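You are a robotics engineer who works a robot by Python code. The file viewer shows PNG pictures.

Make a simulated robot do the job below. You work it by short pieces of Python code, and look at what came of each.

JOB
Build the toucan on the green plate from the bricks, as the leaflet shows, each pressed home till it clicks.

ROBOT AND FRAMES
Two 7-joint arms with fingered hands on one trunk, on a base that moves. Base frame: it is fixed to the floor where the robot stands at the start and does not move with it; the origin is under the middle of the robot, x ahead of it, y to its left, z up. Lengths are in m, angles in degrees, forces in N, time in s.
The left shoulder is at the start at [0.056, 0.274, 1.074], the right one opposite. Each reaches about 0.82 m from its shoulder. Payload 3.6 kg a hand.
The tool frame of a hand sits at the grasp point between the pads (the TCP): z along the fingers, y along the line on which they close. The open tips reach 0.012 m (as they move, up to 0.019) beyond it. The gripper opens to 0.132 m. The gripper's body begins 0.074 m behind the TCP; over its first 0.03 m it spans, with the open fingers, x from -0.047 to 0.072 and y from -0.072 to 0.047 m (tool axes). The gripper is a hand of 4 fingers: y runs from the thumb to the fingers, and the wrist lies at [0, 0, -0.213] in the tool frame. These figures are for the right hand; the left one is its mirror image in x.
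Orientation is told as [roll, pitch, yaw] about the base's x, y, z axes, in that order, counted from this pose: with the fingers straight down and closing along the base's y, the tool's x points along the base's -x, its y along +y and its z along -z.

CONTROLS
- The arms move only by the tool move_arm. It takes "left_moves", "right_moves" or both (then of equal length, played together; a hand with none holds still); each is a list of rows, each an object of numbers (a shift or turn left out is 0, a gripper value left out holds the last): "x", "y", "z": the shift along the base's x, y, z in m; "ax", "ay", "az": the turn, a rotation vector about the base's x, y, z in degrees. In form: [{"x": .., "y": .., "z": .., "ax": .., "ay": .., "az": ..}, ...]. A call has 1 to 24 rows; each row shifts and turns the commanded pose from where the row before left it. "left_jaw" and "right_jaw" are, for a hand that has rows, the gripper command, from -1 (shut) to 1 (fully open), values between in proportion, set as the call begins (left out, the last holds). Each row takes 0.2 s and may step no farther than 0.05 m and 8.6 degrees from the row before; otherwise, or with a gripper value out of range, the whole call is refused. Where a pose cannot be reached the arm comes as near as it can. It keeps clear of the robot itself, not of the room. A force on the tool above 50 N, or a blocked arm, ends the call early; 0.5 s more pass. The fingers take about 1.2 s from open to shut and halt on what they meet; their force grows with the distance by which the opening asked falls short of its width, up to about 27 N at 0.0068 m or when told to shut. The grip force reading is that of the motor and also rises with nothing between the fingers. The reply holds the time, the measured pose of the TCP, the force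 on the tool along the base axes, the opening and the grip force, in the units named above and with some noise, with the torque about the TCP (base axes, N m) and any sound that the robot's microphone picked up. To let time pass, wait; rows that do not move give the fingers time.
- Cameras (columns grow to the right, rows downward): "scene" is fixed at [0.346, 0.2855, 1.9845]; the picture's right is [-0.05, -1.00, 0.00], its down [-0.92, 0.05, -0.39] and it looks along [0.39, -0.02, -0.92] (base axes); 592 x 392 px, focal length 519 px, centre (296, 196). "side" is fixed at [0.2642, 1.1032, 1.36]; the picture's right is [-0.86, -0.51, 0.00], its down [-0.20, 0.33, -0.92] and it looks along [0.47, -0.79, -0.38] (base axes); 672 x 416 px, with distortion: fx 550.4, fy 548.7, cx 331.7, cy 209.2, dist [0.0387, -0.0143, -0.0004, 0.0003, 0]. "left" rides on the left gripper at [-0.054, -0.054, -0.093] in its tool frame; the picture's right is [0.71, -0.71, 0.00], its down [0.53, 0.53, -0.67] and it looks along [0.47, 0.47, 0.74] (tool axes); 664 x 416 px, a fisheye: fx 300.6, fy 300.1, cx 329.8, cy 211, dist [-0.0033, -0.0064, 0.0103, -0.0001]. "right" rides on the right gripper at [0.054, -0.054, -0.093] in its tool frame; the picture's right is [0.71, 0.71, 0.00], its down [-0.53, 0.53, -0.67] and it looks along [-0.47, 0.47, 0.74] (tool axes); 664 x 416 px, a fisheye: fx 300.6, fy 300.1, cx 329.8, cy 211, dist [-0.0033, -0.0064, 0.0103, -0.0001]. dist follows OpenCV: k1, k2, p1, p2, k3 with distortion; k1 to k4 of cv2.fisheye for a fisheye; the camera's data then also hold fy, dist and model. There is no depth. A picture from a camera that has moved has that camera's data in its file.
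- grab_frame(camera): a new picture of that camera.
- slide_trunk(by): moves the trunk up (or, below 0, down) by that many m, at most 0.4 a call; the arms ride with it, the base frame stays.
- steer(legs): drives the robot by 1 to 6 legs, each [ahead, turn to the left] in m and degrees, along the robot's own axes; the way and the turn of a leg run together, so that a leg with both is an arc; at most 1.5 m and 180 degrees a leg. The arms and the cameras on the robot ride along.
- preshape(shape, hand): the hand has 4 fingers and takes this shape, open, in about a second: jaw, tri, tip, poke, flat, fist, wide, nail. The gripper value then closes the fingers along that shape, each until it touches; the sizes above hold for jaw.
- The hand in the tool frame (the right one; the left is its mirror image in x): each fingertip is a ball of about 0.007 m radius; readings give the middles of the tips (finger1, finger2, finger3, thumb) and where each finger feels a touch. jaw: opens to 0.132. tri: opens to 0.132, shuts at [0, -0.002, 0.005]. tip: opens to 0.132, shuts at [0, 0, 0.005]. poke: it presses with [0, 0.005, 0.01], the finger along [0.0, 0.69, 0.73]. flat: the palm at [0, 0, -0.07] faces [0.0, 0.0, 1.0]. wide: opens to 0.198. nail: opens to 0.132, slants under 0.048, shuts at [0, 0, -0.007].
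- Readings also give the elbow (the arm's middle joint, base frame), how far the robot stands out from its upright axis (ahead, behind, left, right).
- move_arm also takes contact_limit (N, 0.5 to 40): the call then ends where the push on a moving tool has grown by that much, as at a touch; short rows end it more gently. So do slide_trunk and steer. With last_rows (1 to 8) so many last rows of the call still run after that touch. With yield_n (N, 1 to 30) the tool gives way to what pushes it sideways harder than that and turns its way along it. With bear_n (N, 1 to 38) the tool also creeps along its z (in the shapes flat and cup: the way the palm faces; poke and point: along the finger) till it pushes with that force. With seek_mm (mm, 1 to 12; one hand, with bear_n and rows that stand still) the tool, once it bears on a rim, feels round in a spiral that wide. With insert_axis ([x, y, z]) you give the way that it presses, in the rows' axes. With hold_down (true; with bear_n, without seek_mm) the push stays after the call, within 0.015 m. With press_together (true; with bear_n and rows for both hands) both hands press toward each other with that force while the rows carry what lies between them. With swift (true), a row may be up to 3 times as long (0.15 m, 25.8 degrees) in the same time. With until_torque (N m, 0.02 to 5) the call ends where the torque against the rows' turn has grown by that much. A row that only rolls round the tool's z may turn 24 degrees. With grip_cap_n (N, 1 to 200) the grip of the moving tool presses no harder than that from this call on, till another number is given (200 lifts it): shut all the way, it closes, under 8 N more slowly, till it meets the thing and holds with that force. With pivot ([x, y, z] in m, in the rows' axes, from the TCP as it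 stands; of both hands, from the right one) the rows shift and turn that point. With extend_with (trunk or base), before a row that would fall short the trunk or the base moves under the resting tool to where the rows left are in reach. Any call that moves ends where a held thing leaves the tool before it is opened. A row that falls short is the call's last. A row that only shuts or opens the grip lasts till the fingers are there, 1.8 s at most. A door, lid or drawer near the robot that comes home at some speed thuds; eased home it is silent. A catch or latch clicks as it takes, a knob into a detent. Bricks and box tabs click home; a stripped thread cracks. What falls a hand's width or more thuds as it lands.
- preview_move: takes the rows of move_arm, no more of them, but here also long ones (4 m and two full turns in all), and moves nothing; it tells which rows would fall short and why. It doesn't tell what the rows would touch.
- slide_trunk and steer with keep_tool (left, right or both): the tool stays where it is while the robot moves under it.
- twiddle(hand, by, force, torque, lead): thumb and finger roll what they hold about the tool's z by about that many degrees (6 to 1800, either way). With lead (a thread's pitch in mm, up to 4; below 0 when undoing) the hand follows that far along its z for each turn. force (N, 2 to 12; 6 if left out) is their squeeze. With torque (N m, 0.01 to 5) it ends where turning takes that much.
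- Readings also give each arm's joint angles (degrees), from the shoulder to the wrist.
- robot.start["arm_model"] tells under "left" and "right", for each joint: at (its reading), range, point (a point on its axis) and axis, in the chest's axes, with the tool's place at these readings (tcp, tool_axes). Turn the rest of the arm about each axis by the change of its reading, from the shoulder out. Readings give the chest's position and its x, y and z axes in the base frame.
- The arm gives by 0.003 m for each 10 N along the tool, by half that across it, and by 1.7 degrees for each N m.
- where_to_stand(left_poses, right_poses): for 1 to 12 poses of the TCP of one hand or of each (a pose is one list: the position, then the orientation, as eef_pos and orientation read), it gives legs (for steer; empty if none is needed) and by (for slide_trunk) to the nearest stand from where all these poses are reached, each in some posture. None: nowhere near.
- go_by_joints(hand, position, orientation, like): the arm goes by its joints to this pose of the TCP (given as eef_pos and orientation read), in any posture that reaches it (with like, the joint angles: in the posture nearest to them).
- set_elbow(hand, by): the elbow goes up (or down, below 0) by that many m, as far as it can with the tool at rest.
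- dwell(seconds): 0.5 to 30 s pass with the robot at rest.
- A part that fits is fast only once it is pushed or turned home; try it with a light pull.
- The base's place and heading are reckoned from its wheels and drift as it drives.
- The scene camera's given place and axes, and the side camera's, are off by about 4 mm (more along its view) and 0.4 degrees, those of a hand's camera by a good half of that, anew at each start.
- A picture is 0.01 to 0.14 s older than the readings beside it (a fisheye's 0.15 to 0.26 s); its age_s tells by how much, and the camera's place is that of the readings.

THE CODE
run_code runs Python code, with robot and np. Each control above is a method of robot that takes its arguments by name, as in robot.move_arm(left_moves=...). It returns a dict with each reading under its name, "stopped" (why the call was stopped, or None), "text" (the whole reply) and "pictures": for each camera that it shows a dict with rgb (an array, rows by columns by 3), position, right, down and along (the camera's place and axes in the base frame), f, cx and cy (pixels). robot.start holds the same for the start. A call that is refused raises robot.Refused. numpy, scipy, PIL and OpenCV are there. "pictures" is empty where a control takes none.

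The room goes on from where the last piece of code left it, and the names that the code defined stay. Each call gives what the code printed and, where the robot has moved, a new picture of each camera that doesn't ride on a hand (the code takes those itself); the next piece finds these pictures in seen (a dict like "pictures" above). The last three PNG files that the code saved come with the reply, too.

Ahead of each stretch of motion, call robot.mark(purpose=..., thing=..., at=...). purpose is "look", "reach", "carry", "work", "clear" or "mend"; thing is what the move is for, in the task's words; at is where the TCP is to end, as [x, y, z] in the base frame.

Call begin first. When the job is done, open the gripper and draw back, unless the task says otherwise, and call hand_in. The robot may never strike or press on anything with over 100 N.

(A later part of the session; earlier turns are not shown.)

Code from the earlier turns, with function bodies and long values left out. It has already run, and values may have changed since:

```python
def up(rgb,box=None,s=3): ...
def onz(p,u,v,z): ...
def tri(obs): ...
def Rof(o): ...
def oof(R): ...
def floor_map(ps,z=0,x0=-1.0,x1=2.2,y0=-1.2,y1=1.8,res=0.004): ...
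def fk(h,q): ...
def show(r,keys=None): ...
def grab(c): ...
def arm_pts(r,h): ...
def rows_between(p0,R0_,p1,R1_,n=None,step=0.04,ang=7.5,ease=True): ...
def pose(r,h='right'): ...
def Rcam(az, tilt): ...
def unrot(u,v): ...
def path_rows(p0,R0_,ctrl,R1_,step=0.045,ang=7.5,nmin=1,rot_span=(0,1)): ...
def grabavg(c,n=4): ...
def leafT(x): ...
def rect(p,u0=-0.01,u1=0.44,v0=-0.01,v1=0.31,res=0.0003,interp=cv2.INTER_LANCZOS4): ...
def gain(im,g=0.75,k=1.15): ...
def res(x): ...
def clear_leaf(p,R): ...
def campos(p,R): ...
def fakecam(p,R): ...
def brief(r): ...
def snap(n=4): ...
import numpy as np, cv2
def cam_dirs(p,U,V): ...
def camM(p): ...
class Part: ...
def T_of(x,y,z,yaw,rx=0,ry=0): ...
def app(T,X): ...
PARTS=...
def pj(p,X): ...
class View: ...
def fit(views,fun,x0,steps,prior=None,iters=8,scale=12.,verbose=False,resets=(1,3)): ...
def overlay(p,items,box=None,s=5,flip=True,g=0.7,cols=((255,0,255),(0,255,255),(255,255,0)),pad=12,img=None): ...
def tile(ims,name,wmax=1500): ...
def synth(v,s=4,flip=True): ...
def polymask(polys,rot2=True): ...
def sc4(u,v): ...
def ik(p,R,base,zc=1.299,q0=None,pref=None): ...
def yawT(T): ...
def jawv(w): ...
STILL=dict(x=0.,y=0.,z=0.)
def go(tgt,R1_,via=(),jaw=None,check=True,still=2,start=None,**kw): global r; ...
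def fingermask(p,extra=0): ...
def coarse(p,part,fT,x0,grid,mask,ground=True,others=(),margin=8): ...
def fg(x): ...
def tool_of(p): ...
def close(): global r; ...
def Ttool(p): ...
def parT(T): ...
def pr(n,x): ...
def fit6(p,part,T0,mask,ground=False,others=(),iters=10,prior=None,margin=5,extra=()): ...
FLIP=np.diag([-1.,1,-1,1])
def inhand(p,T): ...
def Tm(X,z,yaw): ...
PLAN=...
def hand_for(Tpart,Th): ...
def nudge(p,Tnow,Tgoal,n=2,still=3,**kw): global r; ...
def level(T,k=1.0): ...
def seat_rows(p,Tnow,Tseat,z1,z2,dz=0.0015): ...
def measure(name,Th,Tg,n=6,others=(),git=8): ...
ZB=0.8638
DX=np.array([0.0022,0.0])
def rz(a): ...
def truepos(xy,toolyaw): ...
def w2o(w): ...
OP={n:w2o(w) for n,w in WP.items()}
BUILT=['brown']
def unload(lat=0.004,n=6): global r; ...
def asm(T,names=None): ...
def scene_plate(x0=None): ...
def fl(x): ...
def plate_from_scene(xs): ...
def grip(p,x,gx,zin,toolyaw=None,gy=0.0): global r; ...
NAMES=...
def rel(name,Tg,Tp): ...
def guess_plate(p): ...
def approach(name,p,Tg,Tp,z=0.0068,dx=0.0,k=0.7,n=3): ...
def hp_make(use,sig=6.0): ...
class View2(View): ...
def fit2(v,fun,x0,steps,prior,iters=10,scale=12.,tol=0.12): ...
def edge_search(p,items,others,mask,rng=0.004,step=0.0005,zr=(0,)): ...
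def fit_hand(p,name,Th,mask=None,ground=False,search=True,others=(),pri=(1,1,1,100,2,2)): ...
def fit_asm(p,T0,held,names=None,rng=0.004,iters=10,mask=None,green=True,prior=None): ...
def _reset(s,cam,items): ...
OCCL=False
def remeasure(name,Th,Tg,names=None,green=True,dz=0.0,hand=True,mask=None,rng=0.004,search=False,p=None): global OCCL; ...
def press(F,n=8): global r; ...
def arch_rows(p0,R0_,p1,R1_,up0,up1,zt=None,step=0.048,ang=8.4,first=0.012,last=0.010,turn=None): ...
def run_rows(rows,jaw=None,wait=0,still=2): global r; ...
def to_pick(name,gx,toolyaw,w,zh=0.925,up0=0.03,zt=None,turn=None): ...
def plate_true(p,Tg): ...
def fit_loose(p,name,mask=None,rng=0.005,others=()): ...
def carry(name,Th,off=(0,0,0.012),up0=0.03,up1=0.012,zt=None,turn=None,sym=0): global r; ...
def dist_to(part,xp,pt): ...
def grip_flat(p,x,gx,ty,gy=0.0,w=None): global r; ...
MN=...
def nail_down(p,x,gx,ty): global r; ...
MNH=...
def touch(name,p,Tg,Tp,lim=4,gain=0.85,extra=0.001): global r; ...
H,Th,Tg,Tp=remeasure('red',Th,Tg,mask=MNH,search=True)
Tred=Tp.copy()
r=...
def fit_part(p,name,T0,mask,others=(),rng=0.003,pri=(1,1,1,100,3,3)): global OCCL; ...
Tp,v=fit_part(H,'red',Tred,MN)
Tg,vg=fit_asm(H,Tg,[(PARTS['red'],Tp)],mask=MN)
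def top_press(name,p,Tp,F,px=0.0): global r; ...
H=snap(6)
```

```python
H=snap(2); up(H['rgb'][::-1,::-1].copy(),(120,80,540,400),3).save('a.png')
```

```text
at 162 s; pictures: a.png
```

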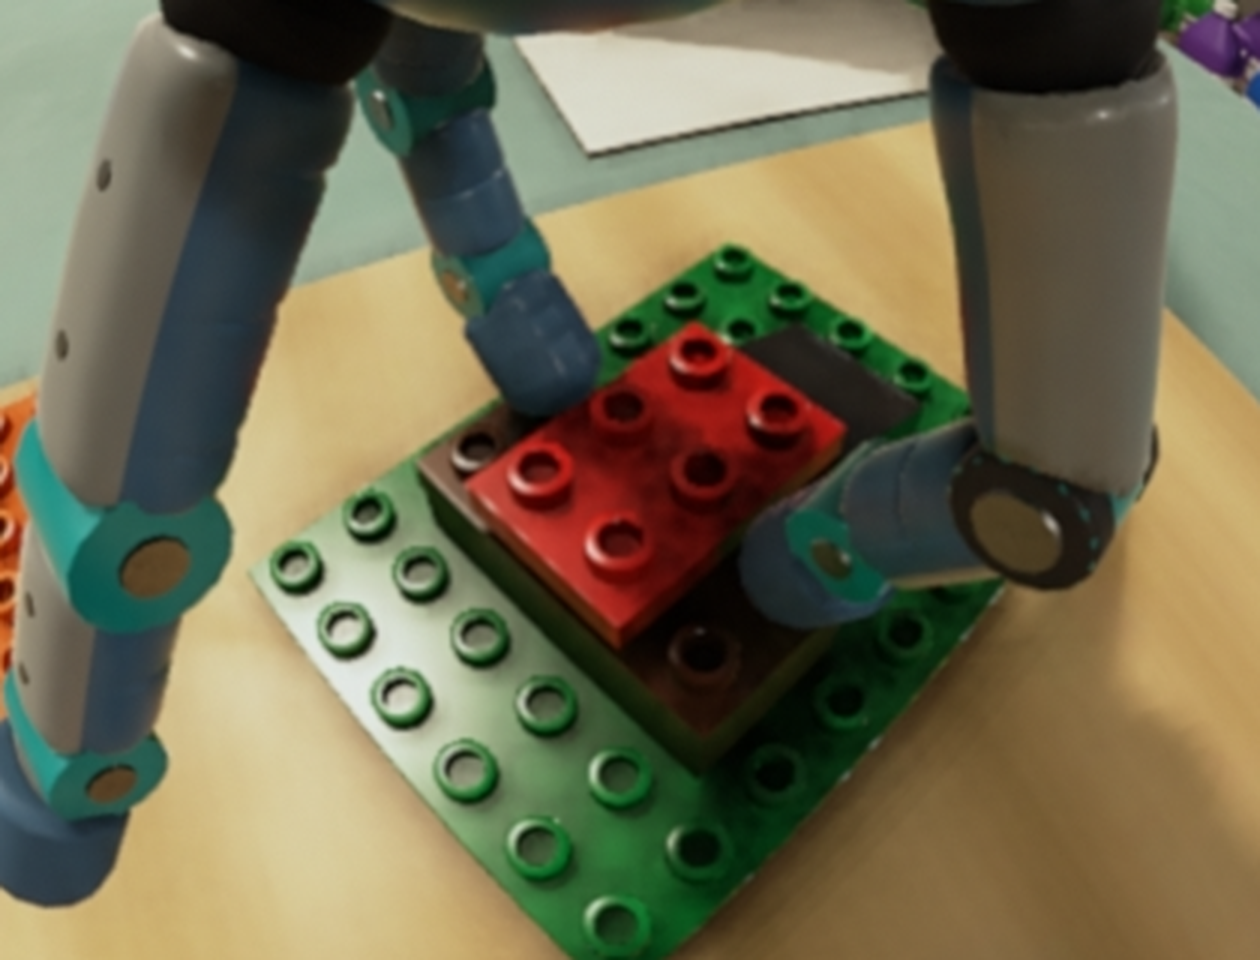

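```python
robot.mark(purpose='mend',thing=NAMES['red'],at=[0.789,0.219,0.927])
r=robot.move_arm(right_moves=[dict(z=0.002),dict(z=0.006),dict(z=0.008)],right_jaw=jawv(0.036),grip_cap_n=200); brief(r)
def shut_fully():
    global r
    for i in range(5):
        r=robot.move_arm(right_moves=[STILL],right_jaw=-1)
        if r['right_width']<0.003: break
    brief(r); print(r['right_fingertips'])
    return r['right_width']<0.003
if shut_fully():
    H=snap(6)
    MS=polymask([[(310,0),(1062,0),(1050,120),(1000,190),(960,480),(900,545),(720,520),(650,480),(590,400),(520,300),(470,250),(415,500),(420,760),(220,780),(178,700),(200,460),(320,170),(345,110)],[(500,150),(840,150),(830,430),(700,420),(620,280)]])
    up(H['rgb'][::-1,::-1].copy(),(120,80,540,400),3).save('a.png'); print(tool_of(H)[0])
```

```text
time 163.6 | eef_pos [0.7894, 0.2178, 0.9263] | orientation [0.0, -0.2, 25.5] | ft_force [0.2, 0.5, -0.5] | moment [0.0, -0.03, 0.01] | width 0.0365 | grasp_force 0.1 | joint angles [42.0, 51.9, -40.7, 70.5, 65.4, -85.1, -42.1] | elbow [0.6821, -0.0505, 1.179]
   >> right joints allow a turn about the tool's z of: [280.0, -130.0]
time 165.5 | eef_pos [0.7893, 0.2181, 0.9261] | orientation [0.0, -0.2, 25.5] | ft_force [0.1, -0.4, -0.7] | moment [-0.01, 0.01, 0.02] | width 0.0 | grasp_force 26.9 | joint angles [42.1, 51.9, -40.8, 70.4, 65.4, -85.1, -42.1] | elbow [0.6834, -0.0511, 1.1795]
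   >> right_mean force: [-0.04, -0.03, 0.05]
   >> right joints allow a turn about the tool's z of: [280.0, -130.0]
[[0.0922, 0.0006, -0.0062], [0.0003, 0.0048, 0.005], [-0.0938, 0.0001, -0.0065], [0.0002, -0.0021, 0.0049]]
[0.7897 0.2184 0.9258]
at 166 s; pictures: scene, side, a.png
```

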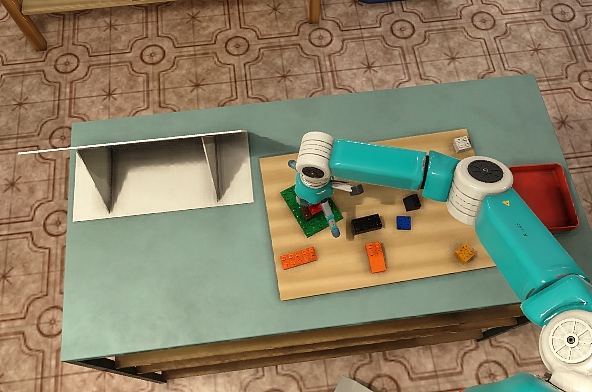

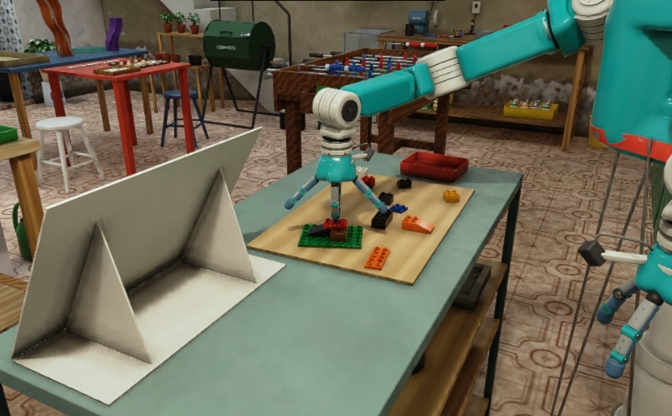

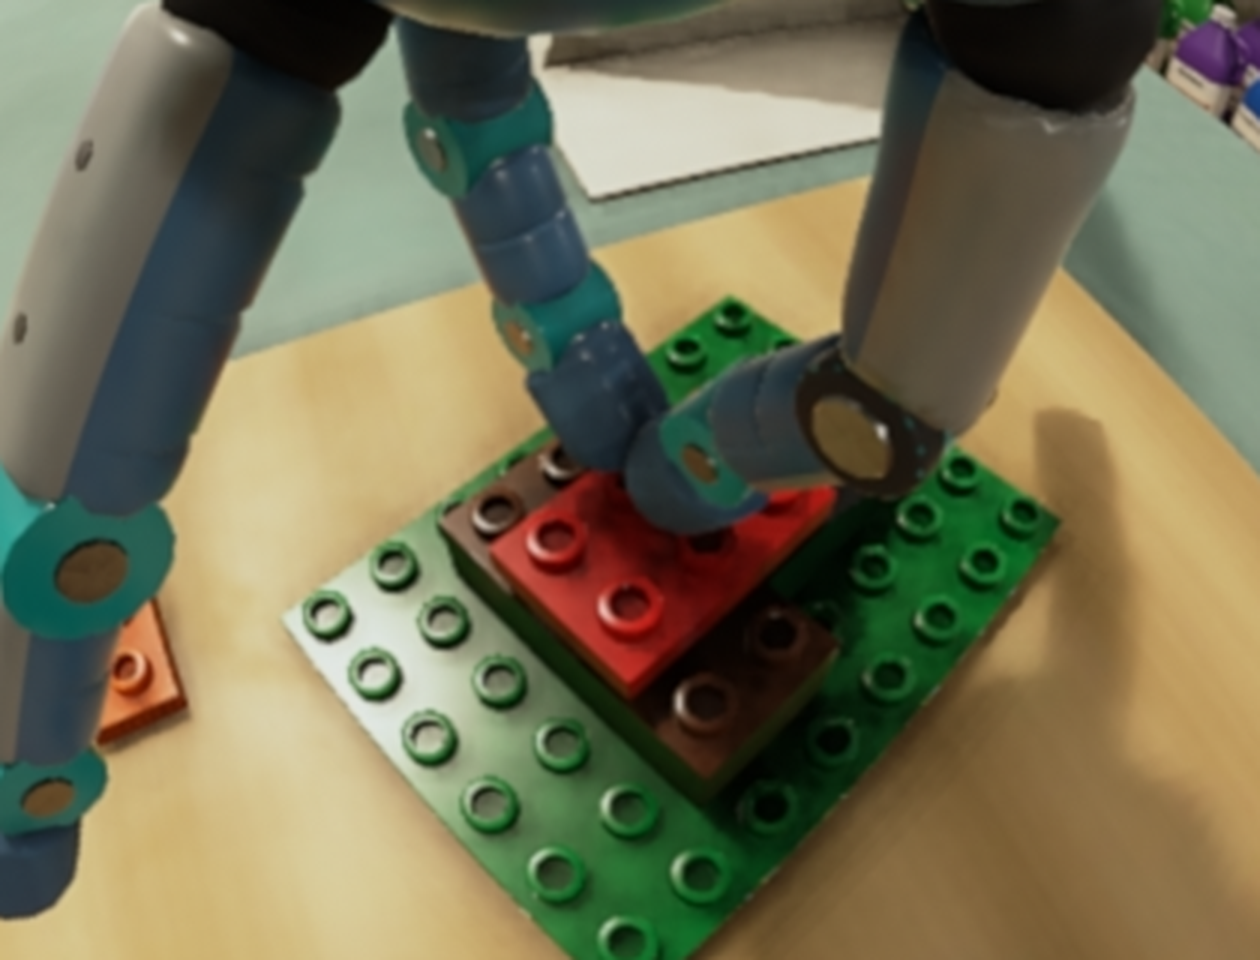

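```python
robot.mark(purpose='work',thing=NAMES['red'],at=[0.789,0.219,0.915])
r=robot.move_arm(right_moves=[dict(z=-0.003)]*5,contact_limit=4); brief(r)
if r['stopped']:
    clicked,lat=press(34)
    H=snap(6)
    Tp,v=fit_part(H,'red',Tred@T_of(0,0,-0.002,0),MS); Tg,vg=fit_asm(H,Tg@T_of(0,0,-0.002,0),[(PARTS['red'],Tp)],mask=MS); rel('red',Tg,Tp)
    tile([overlay(H,asm(Tg)[1:2]+[(PARTS['red'],Tp)],s=5)],'a.png',1950)
```

```text
time 167.1 | eef_pos [0.7898, 0.2171, 0.919] | orientation [0.0, -0.3, 25.5] | ft_force [0.4, 0.9, 2.9] | moment [0.05, -0.02, -0.02] | width 0.0 | grasp_force 26.9 | joint angles [41.8, 51.2, -41.0, 69.3, 64.9, -84.1, -42.7] | elbow [0.6804, -0.047, 1.1743]
   >> right joints allow a turn about the tool's z of: [270.0, -130.0]
   >> stopped in row 5 (right hand): the force on the tool changed by as much as was asked; the commanded pose now lies on the row's line, as far along as the tool got
time 168.9 | eef_pos [0.7871, 0.2203, 0.9139] | orientation [0.9, -1.3, 25.5] | ft_force [0.0, 4.7, 34.5] | moment [-0.01, 0.0, -0.02] | width 0.0 | grasp_force 26.6 | joint angles [41.1, 50.6, -40.8, 68.8, 64.2, -82.2, -42.9] | elbow [0.6778, -0.0456, 1.1677]
   >> right_mean force: [1.38, 4.28, 31.25]
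   >> right joints allow a turn about the tool's z of: [270.0, -130.0]
   >> heard: click
[[0.0751, -0.0005, 0.0045], [-0.0001, 0.0023, 0.0015], [-0.0753, 0.0002, 0.0048], [0.0, -0.0045, 0.0056]]
red cost (0.41, 6, 0.11)
plate [802.17 220.62 863.48] [-154.84    0.05   -0.27]
   search [ 2.5 -2.5 -1.5] 0.359 cost (0.422, 4, 0.11) sd [0.03 0.04 0.08 0.04 0.1  0.09]
REL to seat (part axes) [-0.01  0.35  0.01] [ 0.51  0.28 -0.62]
at 169 s; pictures: scene, side, a.png
```

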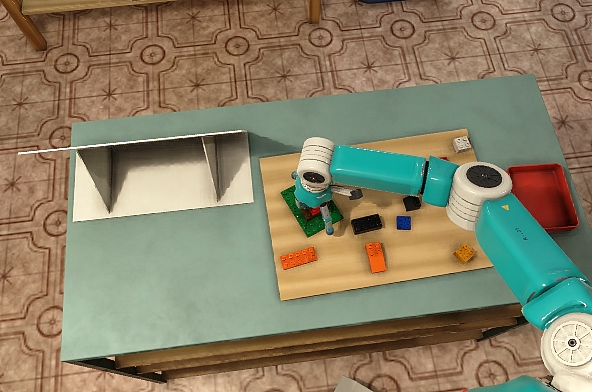

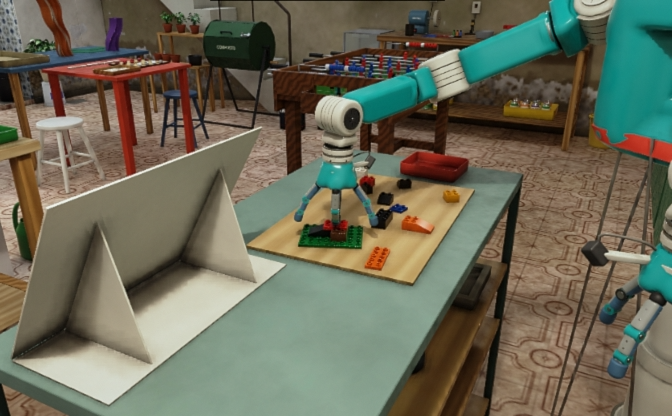

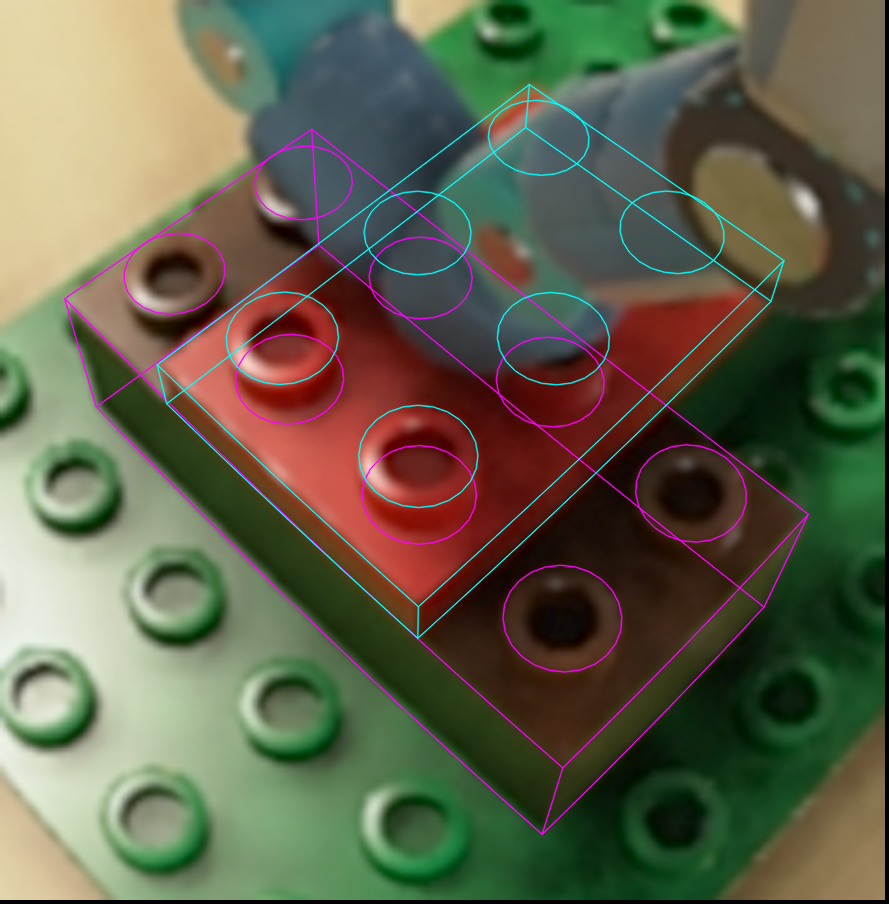

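```python
BUILT.append('red'); TGT=T_of(0.7985,0.2215,ZB,-154.9)
robot.mark(purpose='clear',thing=NAMES['red'],at=[0.79,0.218,0.93])
r=robot.move_arm(right_moves=[dict(x=lat/2,y=lat/2,z=0.006)]*2+[dict(z=0.012)]); brief(r)
OP['body'][2]+=180
def to_pick(name,gx,toolyaw,w,zh=0.925,up0=0.01,zt=None,turn=None):
    o=OP[name]; g=o[:2]+rz(o[2])@[gx,0]
    p0,R_0=tool_of(grab('right'))
    robot.mark(purpose='reach',thing=NAMES[name],at=[float(g[0]),float(g[1]),0.886])
    return run_rows(arch_rows(p0,R_0,[g[0],g[1],zh],Rof([0,0,toolyaw]),up0,0.003,zt,turn=turn,first=0.02),jaw=w)
ok=to_pick('body',-0.008,OP['body'][2],0.044,zt=0.955)
H=snap(6); x,v=fit_loose(H,'body')
tile([np.array(up(H['rgb'][::-1,::-1].copy(),(100,80,560,400),2)),overlay(H,[(PARTS['body'],T_of(*x))],s=5)],'a.png',1900)
```

```text
time 170.0 | eef_pos [0.7889, 0.2162, 0.9162] | orientation [0.2, -0.5, 25.6] | ft_force [0.6, 0.5, 1.3] | moment [0.0, 0.01, 0.03] | width 0.0 | grasp_force 18.2 | joint angles [41.2, 51.1, -40.7, 69.5, 64.6, -83.8, -42.7] | elbow [0.6812, -0.0489, 1.172]
   >> right joints allow a turn about the tool's z of: [270.0, -130.0]
12 rows
time 172.5 | eef_pos [0.7451, 0.0918, 0.9248] | orientation [0.0, 0.2, 99.8] | ft_force [-0.6, -0.3, 0.5] | moment [-0.01, -0.03, -0.01] | width 0.0436 | grasp_force 0.0 | joint angles [23.6, 73.8, -41.2, 101.0, 72.5, -75.4, -105.6] | elbow [0.6881, -0.1827, 1.2238]
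   >> right_mean force: [0.46, 0.37, -0.08]
   >> right joints allow a turn about the tool's z of: [310.0, -70.0]
body [739.11 101.59 863.06] [99.8]
(0.362, 6, 0.09) 0.336 vs guess [-2.2  0.2] 0.1
at 173 s; pictures: scene, side, a.png
```

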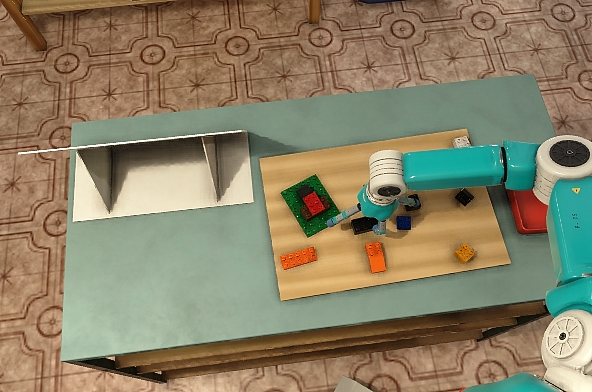

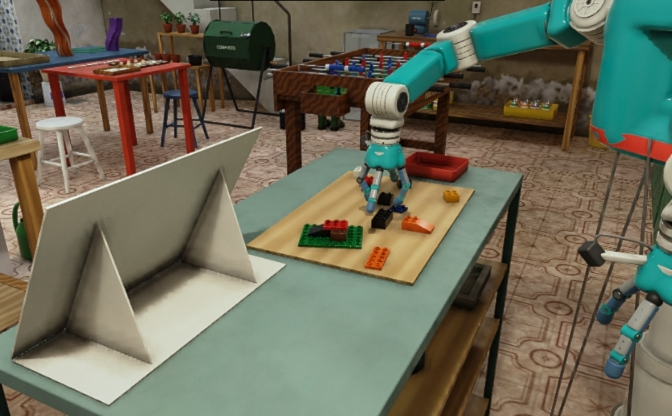

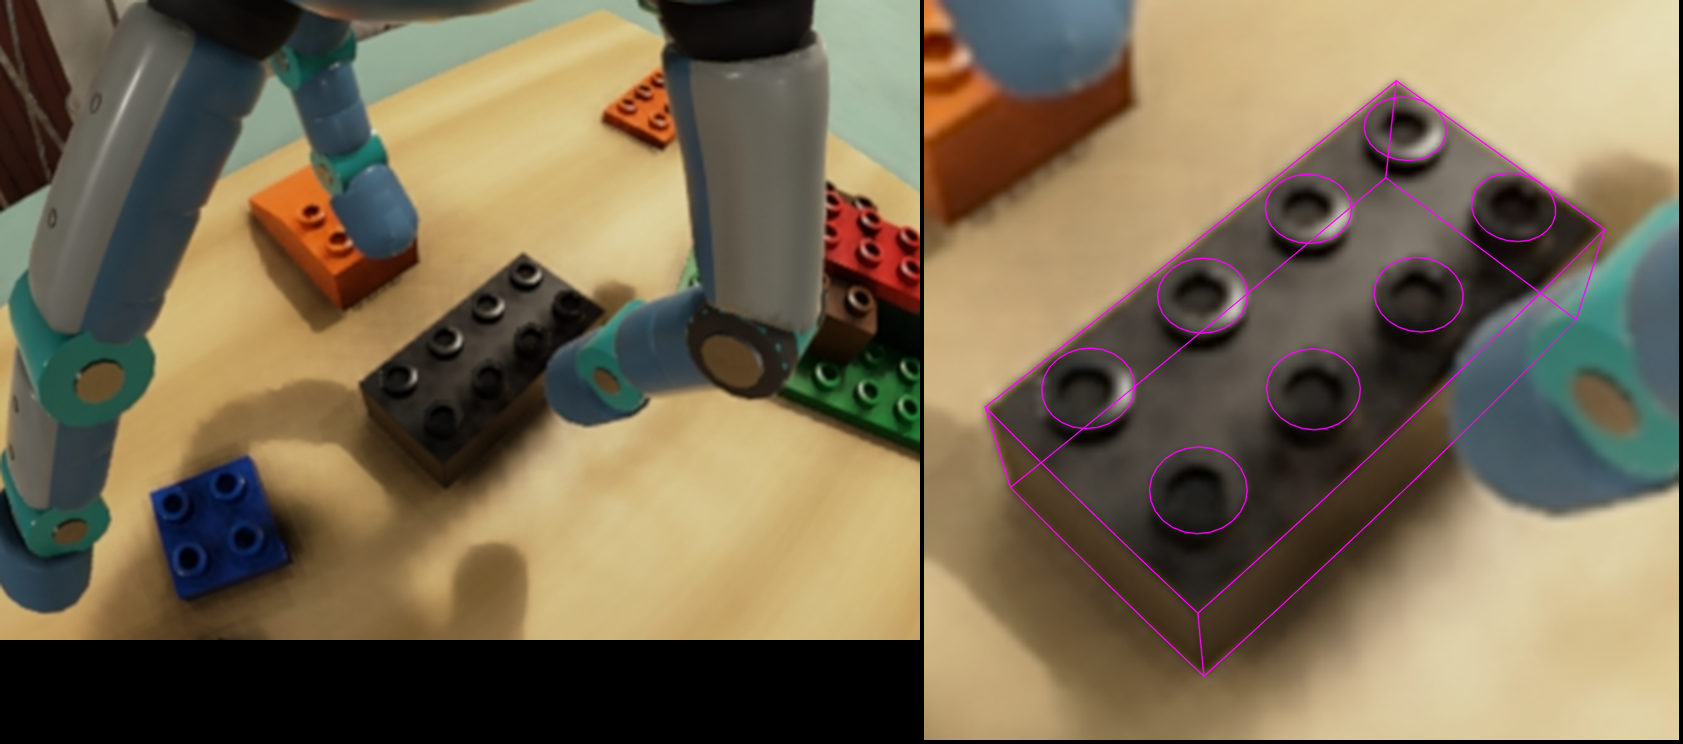

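```python
def close():
    global r
    for i in range(3):
        r=robot.move_arm(right_moves=[STILL],right_jaw=-1)
        if r['right_grasp_force']>20: break
    brief(r); print(r['right_fingertips'])
def pick_tall(name,p,x,gx,zin=0.0222,toolyaw=None,gy=0.0):
    ok,Th=grip(p,x,gx,zin,toolyaw,gy)
    if not ok or not 0.024<r['right_width']<0.034: print('grip failed'); return False,Th
    Hg=snap(6); Th,v=fit_hand(Hg,name,Th,ground=True)
    tile([synth(v,2),overlay(Hg,[(PARTS[name],Ttool(Hg)@FLIP@Th)],s=4,pad=25)],'b.png',1900)
    return True,Th
ok,Th=pick_tall('body',H,x,-0.008)
if ok:
    ok=carry('body',Th,off=(0,0,0.0115),up0=0.03,up1=0.008)
    H=snap(6); H,Th,Tg,Tp=remeasure('body',Th,guess_plate(H),p=H)
    tile([overlay(H,asm(Tg)[:1]+[(PARTS['red'],Tg@PLAN['red']),(PARTS['body'],Tp)],s=4)],'a.png',1950)
```

```text
time 173.7 | eef_pos [0.7396, 0.0913, 0.8869] | orientation [0.4, 0.1, 99.6] | ft_force [0.6, 0.5, 0.4] | moment [-0.02, 0.02, 0.0] | width 0.0436 | grasp_force 0.1 | joint angles [22.5, 69.8, -43.4, 96.9, 69.4, -72.4, -106.6] | elbow [0.6834, -0.1785, 1.199]
   >> right joints allow a turn about the tool's z of: [360.0, -70.0]
time 175.2 | eef_pos [0.7396, 0.0915, 0.8869] | orientation [0.4, 0.1, 99.6] | ft_force [-0.1, -0.4, 0.5] | moment [-0.01, 0.0, 0.04] | width 0.03 | grasp_force 27.4 | joint angles [22.5, 69.8, -43.4, 96.9, 69.4, -72.5, -106.6] | elbow [0.6834, -0.1785, 1.199]
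   >> right_mean force: [0.16, 0.0, -0.08]
   >> right_touch: [-, [-0.0001, 0.0153, 0.0041], -, [0.0, -0.0163, 0.0038]]
   >> right joints allow a turn about the tool's z of: [360.0, -70.0]
[[0.0872, -0.0001, -0.0021], [0.0001, 0.0184, 0.0037], [-0.0869, 0.0003, -0.0022], [0.0004, -0.02, 0.0036]]
in hand [ 10.32  -0.45 -21.06] [-0.69 -0.45  0.53]
   cost (0.263, 9, 0.05) sd [0.11 0.11 0.14 0.15 0.23 0.16]
to [0.791  0.2184 0.9284] 25.78606102016173
14 rows
time 178.1 | eef_pos [0.7908, 0.2186, 0.9292] | orientation [-0.6, -0.2, 25.9] | ft_force [-1.1, -0.6, -0.6] | moment [0.03, 0.0, 0.0] | width 0.03 | grasp_force 26.9 | joint angles [42.3, 51.5, -40.4, 69.8, 64.7, -85.8, -42.7] | elbow [0.6811, -0.0475, 1.1787]
   >> right_mean force: [-0.27, 0.24, -0.33]
   >> right_touch: [-, [0.0002, 0.0149, 0.005], -, [-0.0001, -0.0153, 0.0041]]
   >> right joints allow a turn about the tool's z of: [280.0, -130.0]
plate [801.5  220.39 864.77] [-154.69   -0.27   -0.02]
   search [ 1.  -2.5  1.5] 0.349 cost (0.398, 6, 0.03) sd [0.05 0.06 0.11 0.05 0.12 0.13]
in hand [ 10.79   0.06 -21.74] [-0.91 -0.59  0.25]
   cost (0.305, 6, 0.06) sd [0.08 0.09 0.11 0.13 0.21 0.14]
REL to seat (part axes) [ 1.77  2.76 10.52] [-0.35 -1.37  0.02]
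at 178 s; pictures: scene, side, b.png, a.png
```

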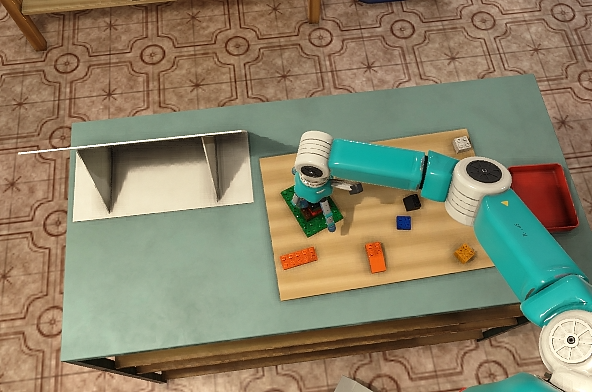

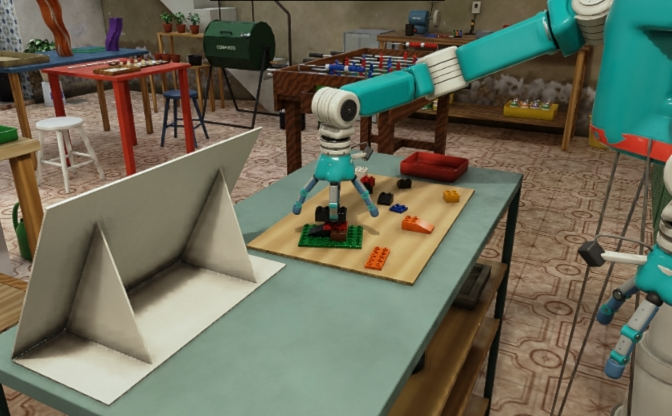

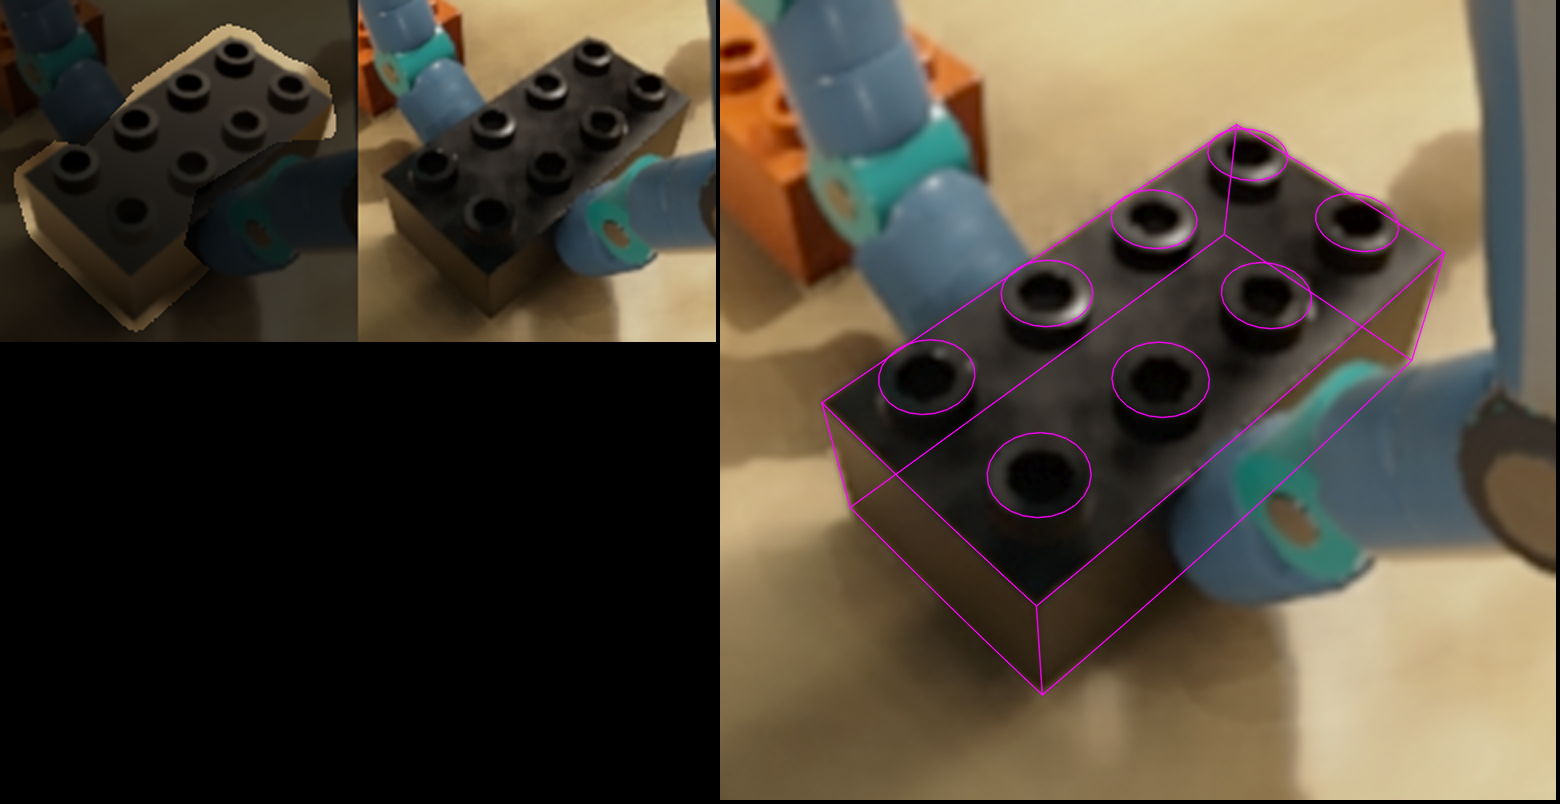

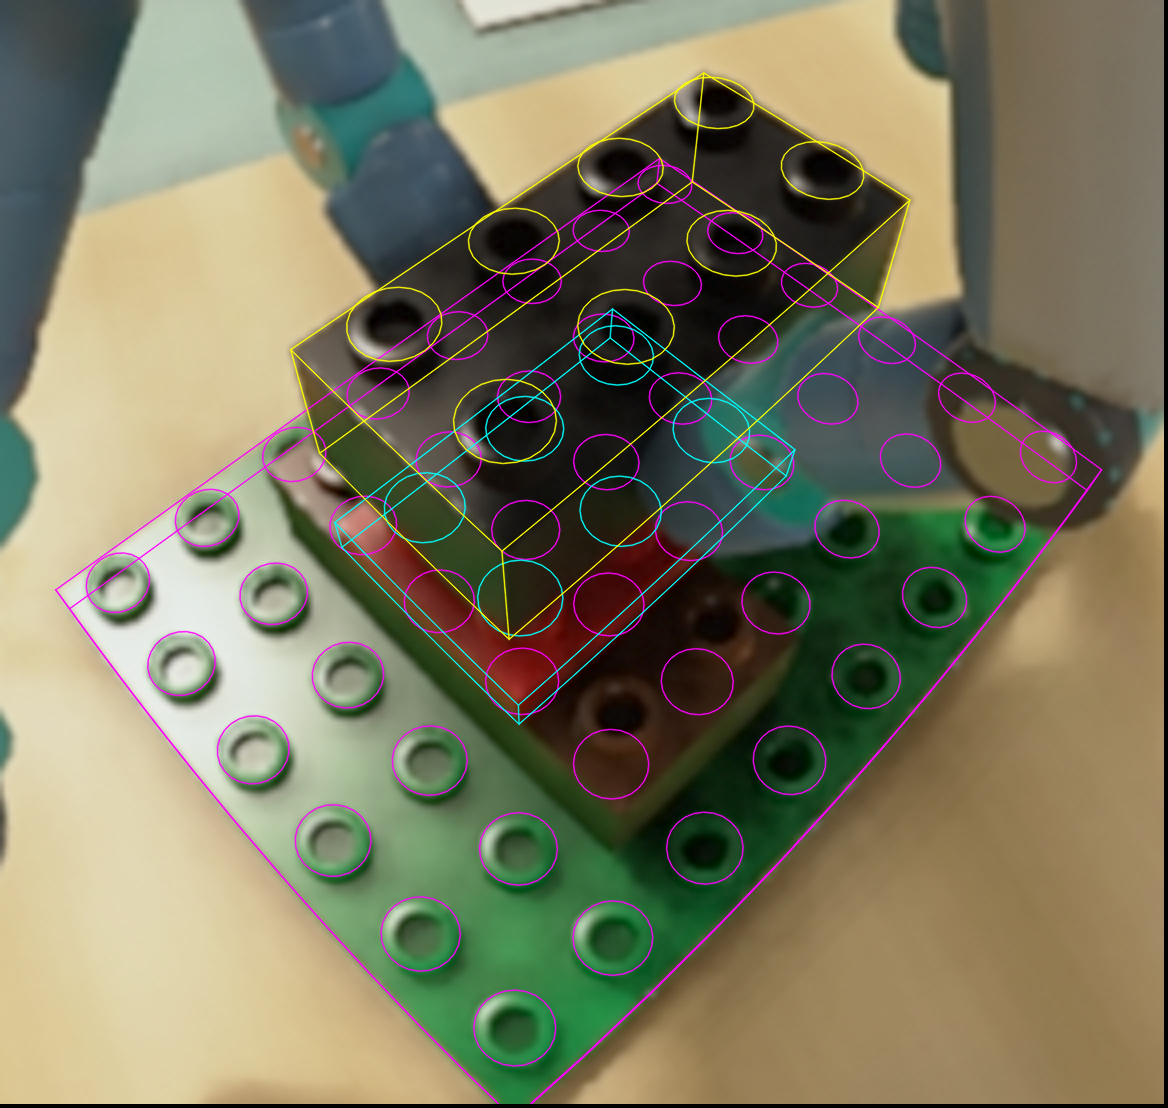

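```python
def settle(name,H,Th,Tg,Tp,dx=0.0,mask=None,names=None,green=True,k=0.6,lim=4,extra=0.001):
    approach(name,H,Tg,Tp,z=0.0072,dx=dx,k=k)
    H,Th,Tg,Tp=remeasure(name,Th,Tg,mask=mask,names=names,green=green)
    x=parT(np.linalg.inv(Tg@PLAN[name])@Tp)
    if np.hypot(x[0],x[1])>0.003 or abs(x[3])>2: print('TOO FAR'); return False,H,Th,Tg,Tp
    touch(name,H,Tg,Tp,lim=lim,extra=extra)
    H,Th,Tg,Tp=remeasure(name,Th,Tg,mask=mask,names=names,green=green,dz=0.0004)
    x=parT(np.linalg.inv(Tg@PLAN[name])@Tp)
    return np.hypot(x[0],x[1])<0.0015 and x[2]<0.0052,H,Th,Tg,Tp
ok,H,Th,Tg,Tp=settle('body',H,Th,Tg,Tp)
if ok:
    clicked,lat=press(34,n=9)
    H,Th,Tg,Tp=remeasure('body',Th,Tg,dz=0.003,search=True)
tile([overlay(H,[(PARTS['brown'],Tg@PLAN['brown']),(PARTS['red'],Tg@PLAN['red']),(PARTS['body'],Tp)],s=4)],'a.png',1950)
```

```text
shift [-0.28 -3.58 -3.34] turn [0.75 0.34 0.35]
time 179.5 | eef_pos [0.7929, 0.2147, 0.9261] | orientation [0.6, -0.2, 26.2] | ft_force [0.1, 0.6, 0.1] | moment [-0.03, 0.0, 0.03] | width 0.03 | grasp_force 26.3 | joint angles [41.2, 52.1, -39.7, 70.3, 65.4, -84.8, -43.7] | elbow [0.6808, -0.0532, 1.1743]
   >> right_mean force: [0.13, 0.15, -0.06]
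   >> right_touch: [-, [0.0002, 0.0149, 0.0046], -, [-0.0005, -0.0155, 0.0033]]
   >> right joints allow a turn about the tool's z of: [280.0, -130.0]
plate [801.61 222.21 865.01] [-154.83   -0.1    -0.12]
   search [0. 2. 0.] 0.355 cost (0.437, 3, 0.06) sd [0.05 0.06 0.12 0.05 0.13 0.13]
in hand [ 10.65   0.03 -21.6 ] [-0.83 -0.32  0.37]
   cost (0.315, 4, 0.04) sd [0.09 0.09 0.11 0.12 0.2  0.13]
REL to seat (part axes) [ 0.79 -1.96  7.64] [0.29 0.11 0.13]
correction [-1.35  1.27 -1.84] -0.29
time 181.7 | eef_pos [0.7923, 0.2162, 0.9179] | orientation [0.6, -0.2, 26.2] | ft_force [-0.8, 0.4, 2.7] | moment [0.02, 0.01, -0.03] | width 0.03 | grasp_force 27.2 | joint angles [41.1, 51.4, -39.9, 69.5, 65.0, -84.1, -43.9] | elbow [0.6817, -0.0513, 1.1713]
   >> right_touch: [-, [0.0004, 0.0156, 0.0041], -, [-0.0002, -0.0162, 0.0042]]
   >> right joints allow a turn about the tool's z of: [280.0, -130.0]
   >> stopped in row 8 (right hand): the force on the tool changed by as much as was asked; the commanded pose now lies on the row's line, as far along as the tool got
plate [800.34 220.43 864.53] [-154.68   -0.15   -0.  ]
   search [-1.5 -2.   0. ] 0.367 cost (0.434, 4, 0.08) sd [0.05 0.06 0.11 0.04 0.11 0.12]
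in hand [ 10.14  -0.35 -20.72] [-0.77 -0.6   0.68]
   cost (0.324, 6, 0.05) sd [0.1  0.09 0.11 0.12 0.19 0.14]
REL to seat (part axes) [0.26 0.5  2.37] [ 0.05 -0.25  0.46]
time 183.7 | eef_pos [0.7897, 0.215, 0.908] | orientation [0.8, -1.1, 26.0] | ft_force [2.7, -1.1, 29.8] | moment [-0.13, -0.07, -0.07] | width 0.0343 | grasp_force 27.0 | joint angles [40.3, 50.5, -40.1, 68.4, 63.9, -82.1, -44.2] | elbow [0.6764, -0.0509, 1.1663]
   >> right_mean force: [3.11, -0.51, 29.42]
   >> right_touch: [-, [0.0006, 0.0147, 0.0021], -, [-0.0007, -0.0177, 0.0036]]
   >> right joints allow a turn about the tool's z of: [270.0, -130.0]
   >> heard: click
[[0.0758, 0.0004, 0.0042], [0.0004, 0.0164, 0.0021], [-0.0753, 0.0, 0.0043], [0.0002, -0.0193, 0.0033]]
plate [800.5 220.5 862.3] [-154.62   -0.11   -0.08]
   search [ 0.   0.  -1.5] 0.36 cost (0.422, 4, 0.02) sd [0.04 0.05 0.1  0.05 0.11 0.11]
in hand [ 11.14  -0.1  -16.  ] [-1.13 -1.11  0.61]
   cost (0.278, 6, 0.07) sd [0.12 0.11 0.13 0.16 0.22 0.17]
REL to seat (part axes) [ 0.96  0.97 -1.54] [-0.46 -0.39 -0.48]
at 184 s; pictures: scene, side, a.png
```

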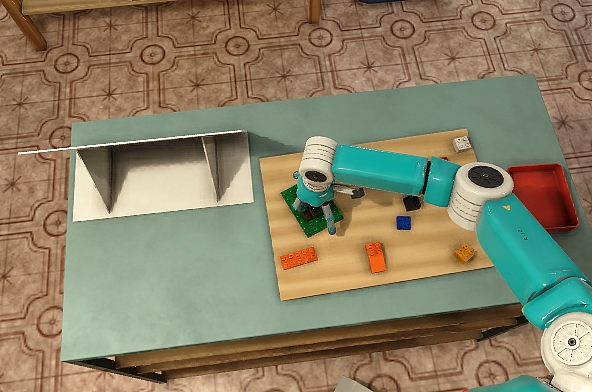

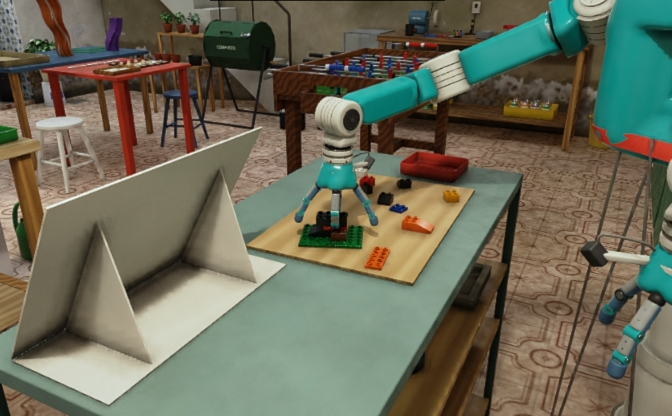

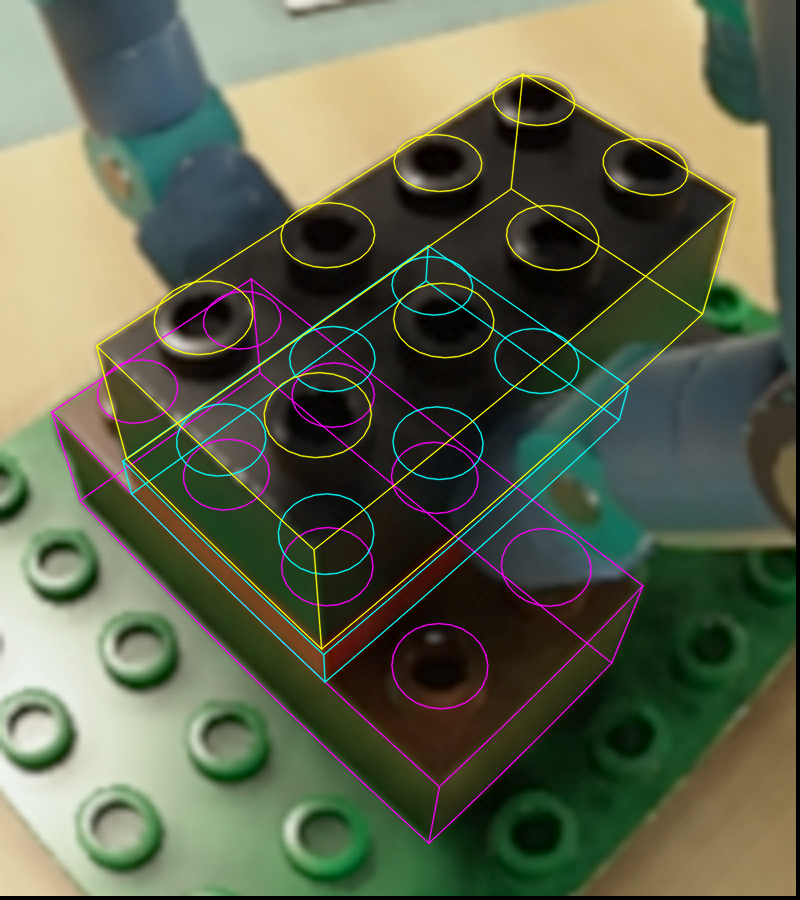

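```python
import inspect
BUILT.append('body')
print(parT(TGT))
TGT=plate_true(H,Tg); print(parT(TGT))
robot.mark(purpose='clear',thing=NAMES['body'],at=[0.79,0.215,0.95])
unload(lat)
print(r['right_ft_force'],r['right_mean force'] if 'right_mean force' in r else None)
```

```text
[   0.7985    0.2215    0.8638 -154.9       0.        0.    ]
[   0.7985    0.2195    0.8638 -154.6174    0.        0.    ]
time 185.1 | eef_pos [0.791, 0.2146, 0.912] | orientation [0.6, -0.1, 26.1] | ft_force [-0.9, -0.8, 2.6] | moment [0.03, 0.02, -0.03] | width 0.0333 | grasp_force 27.3 | joint angles [40.8, 50.6, -40.1, 68.3, 64.4, -83.3, -44.3] | elbow [0.6757, -0.0487, 1.1695]
   >> right_mean force: [-1.06, -0.49, 2.84]
   >> right_touch: [-, [-0.0008, 0.014, 0.0034], -, [0.0002, -0.0176, 0.0043]]
   >> right joints allow a turn about the tool's z of: [280.0, -130.0]
[-0.9, -0.8, 2.6] [-1.06, -0.49, 2.84]
at 185 s; pictures: scene, side
```

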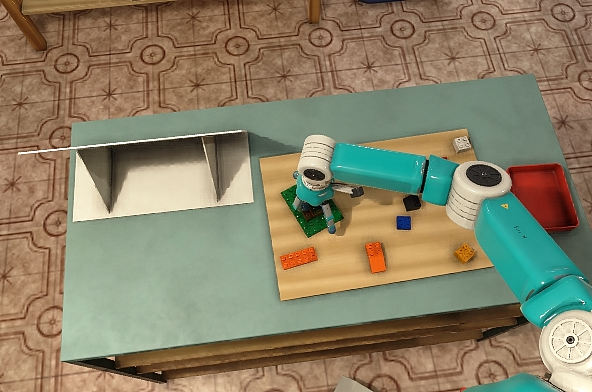

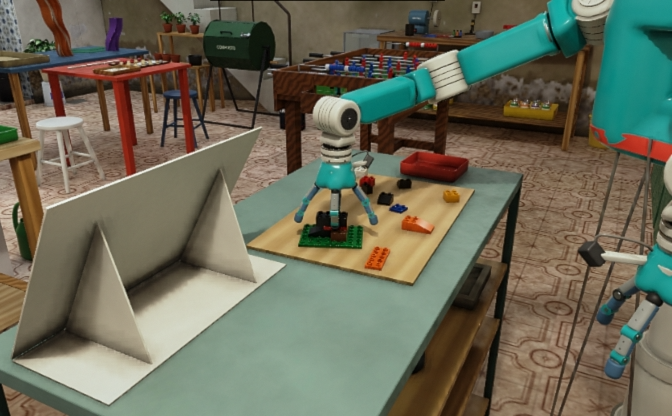

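```python
r=robot.move_arm(right_moves=[STILL,STILL,dict(z=0.004),dict(z=0.008)],right_jaw=jawv(0.044)); brief(r)
if r['stopped'] is None and abs(r['right_ft_force'][2])<2:
    ok=to_pick('slopeB',-0.002,97.7,0.046,up0=0.024,zt=0.965)
    H=snap(6); x,v=fit_loose(H,'slopeB')
    tile([H['rgb'],synth(v,2),overlay(H,[(PARTS['slopeB'],T_of(*x))],s=4,pad=25)],'a.png',1900)
```

```text
time 187.2 | eef_pos [0.7906, 0.2159, 0.9215] | orientation [0.6, -0.2, 26.2] | ft_force [0.4, 0.0, -0.7] | moment [0.02, 0.0, -0.02] | width 0.0437 | grasp_force 0.0 | joint angles [41.0, 51.5, -39.6, 70.2, 64.9, -84.6, -43.5] | elbow [0.6824, -0.0533, 1.1735]
   >> right joints allow a turn about the tool's z of: [280.0, -130.0]
12 rows
time 190.0 | eef_pos [0.7876, -0.0153, 0.9265] | orientation [0.0, -0.1, 97.2] | ft_force [0.0, -0.2, 0.4] | moment [0.02, 0.04, 0.02] | width 0.0459 | grasp_force 0.1 | joint angles [5.4, 86.2, -31.3, 99.0, 81.6, -64.6, -118.0] | elbow [0.6673, -0.2472, 1.2659]
   >> right_mean force: [-0.08, -0.06, -0.17]
   >> right joints allow a turn about the tool's z of: [320.0, -50.0]
slopeB [783.75  -7.09 861.74] [97.65]
(0.211, 4, 0.11) 0.329 vs guess [-3.   3.2] -0.1
at 190 s; pictures: scene, side, a.png
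```

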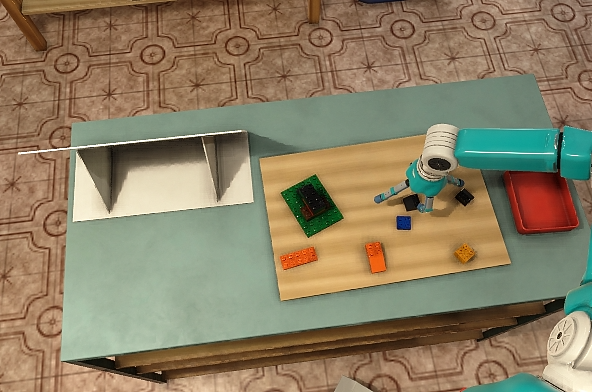

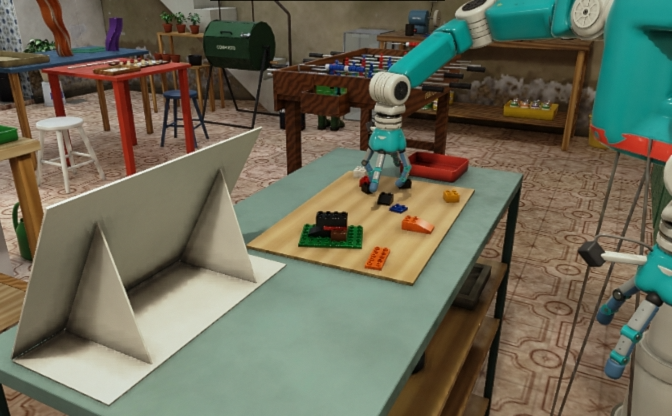

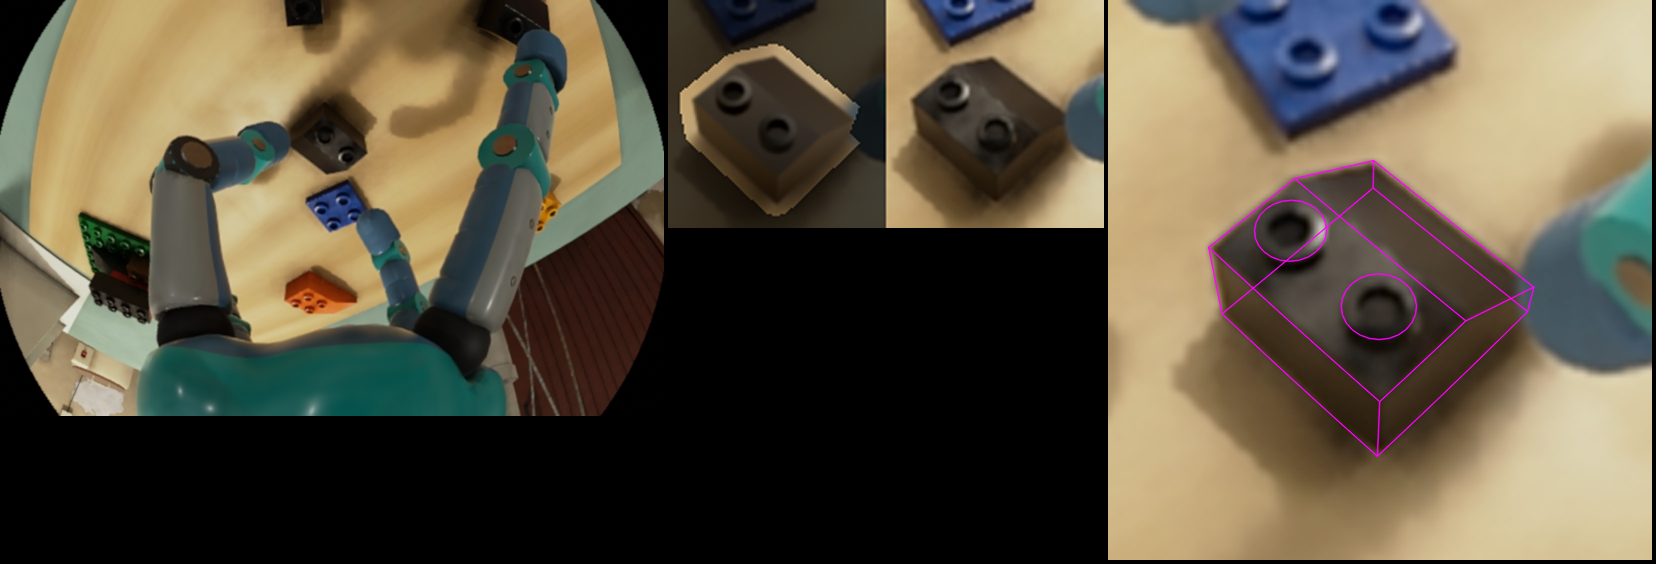

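```python
print(r['right_fingertips'])
def on_ground(p,x,z=None):
    z=ZB if z is None else z
    c=p['position']; q=np.array(x[:3])+[0,0,0.012]; k=(z+0.012-c[2])/(q[2]-c[2]); q2=c+(q-c)*k
    return np.r_[q2[:2],z,x[3:]]
x=on_ground(H,x); pr('slopeB',x)
ty=x[3]; g=x[:2]+rz(x[3])@[-0.002,0]-rz(ty)@(DX+[0,0.0004]); print(g)
for nm in ['blue']:
    xb,vb=fit_loose(H,nm); xb=on_ground(H,xb); pr(nm,xb)
OPb=truepos(xb,97.2); print(OPb)
ft=np.array(r['right_fingertips'])
TA=T_of(*OP['slopeA'][:2],ZB,OP['slopeA'][2])
for f in ft:
    w=np.r_[g,ZB+0.0222]+Rof([0,0,ty])@f
    print(np.round(w,4),np.round((np.linalg.inv(TA)@np.r_[w,1])[:3]*1000,1))
tile([overlay(H,[(PARTS['slopeA'],T_of(*(OP['slopeA'][:2]+rz(97.2)@DX),ZB,OP['slopeA'][2]))],s=4,pad=25),overlay(H,[(PARTS['blue'],T_of(*xb))],s=4,pad=25)],'a.png',1900)
```

```text
[[0.0959, 0.0004, -0.0095], [-0.0002, 0.0296, 0.0044], [-0.0923, -0.0004, -0.0061], [-0.0001, -0.0284, 0.0049]]
slopeB [784.66  -7.83 863.8 ] [97.65]
[ 0.7856 -0.0119]
blue [738.43  18.07 862.7 ] [-97.9]
(0.4, 7, 0.07) 0.388 vs guess [-0.5  3.7] 0.4
blue [739.26  17.47 863.8 ] [-97.9]
[0.7395 0.0153]
[ 0.798  -0.107   0.8955] [-21.3  22.9  31.7]
[ 0.7562 -0.0157  0.8816] [-118.6   48.    17.8]
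[0.7737 0.0796 0.8921] [-181.6  121.6   28.3]
[ 0.8137 -0.0081  0.8811] [-88.3  97.5  17.3]
at 190 s; pictures: a.png
```

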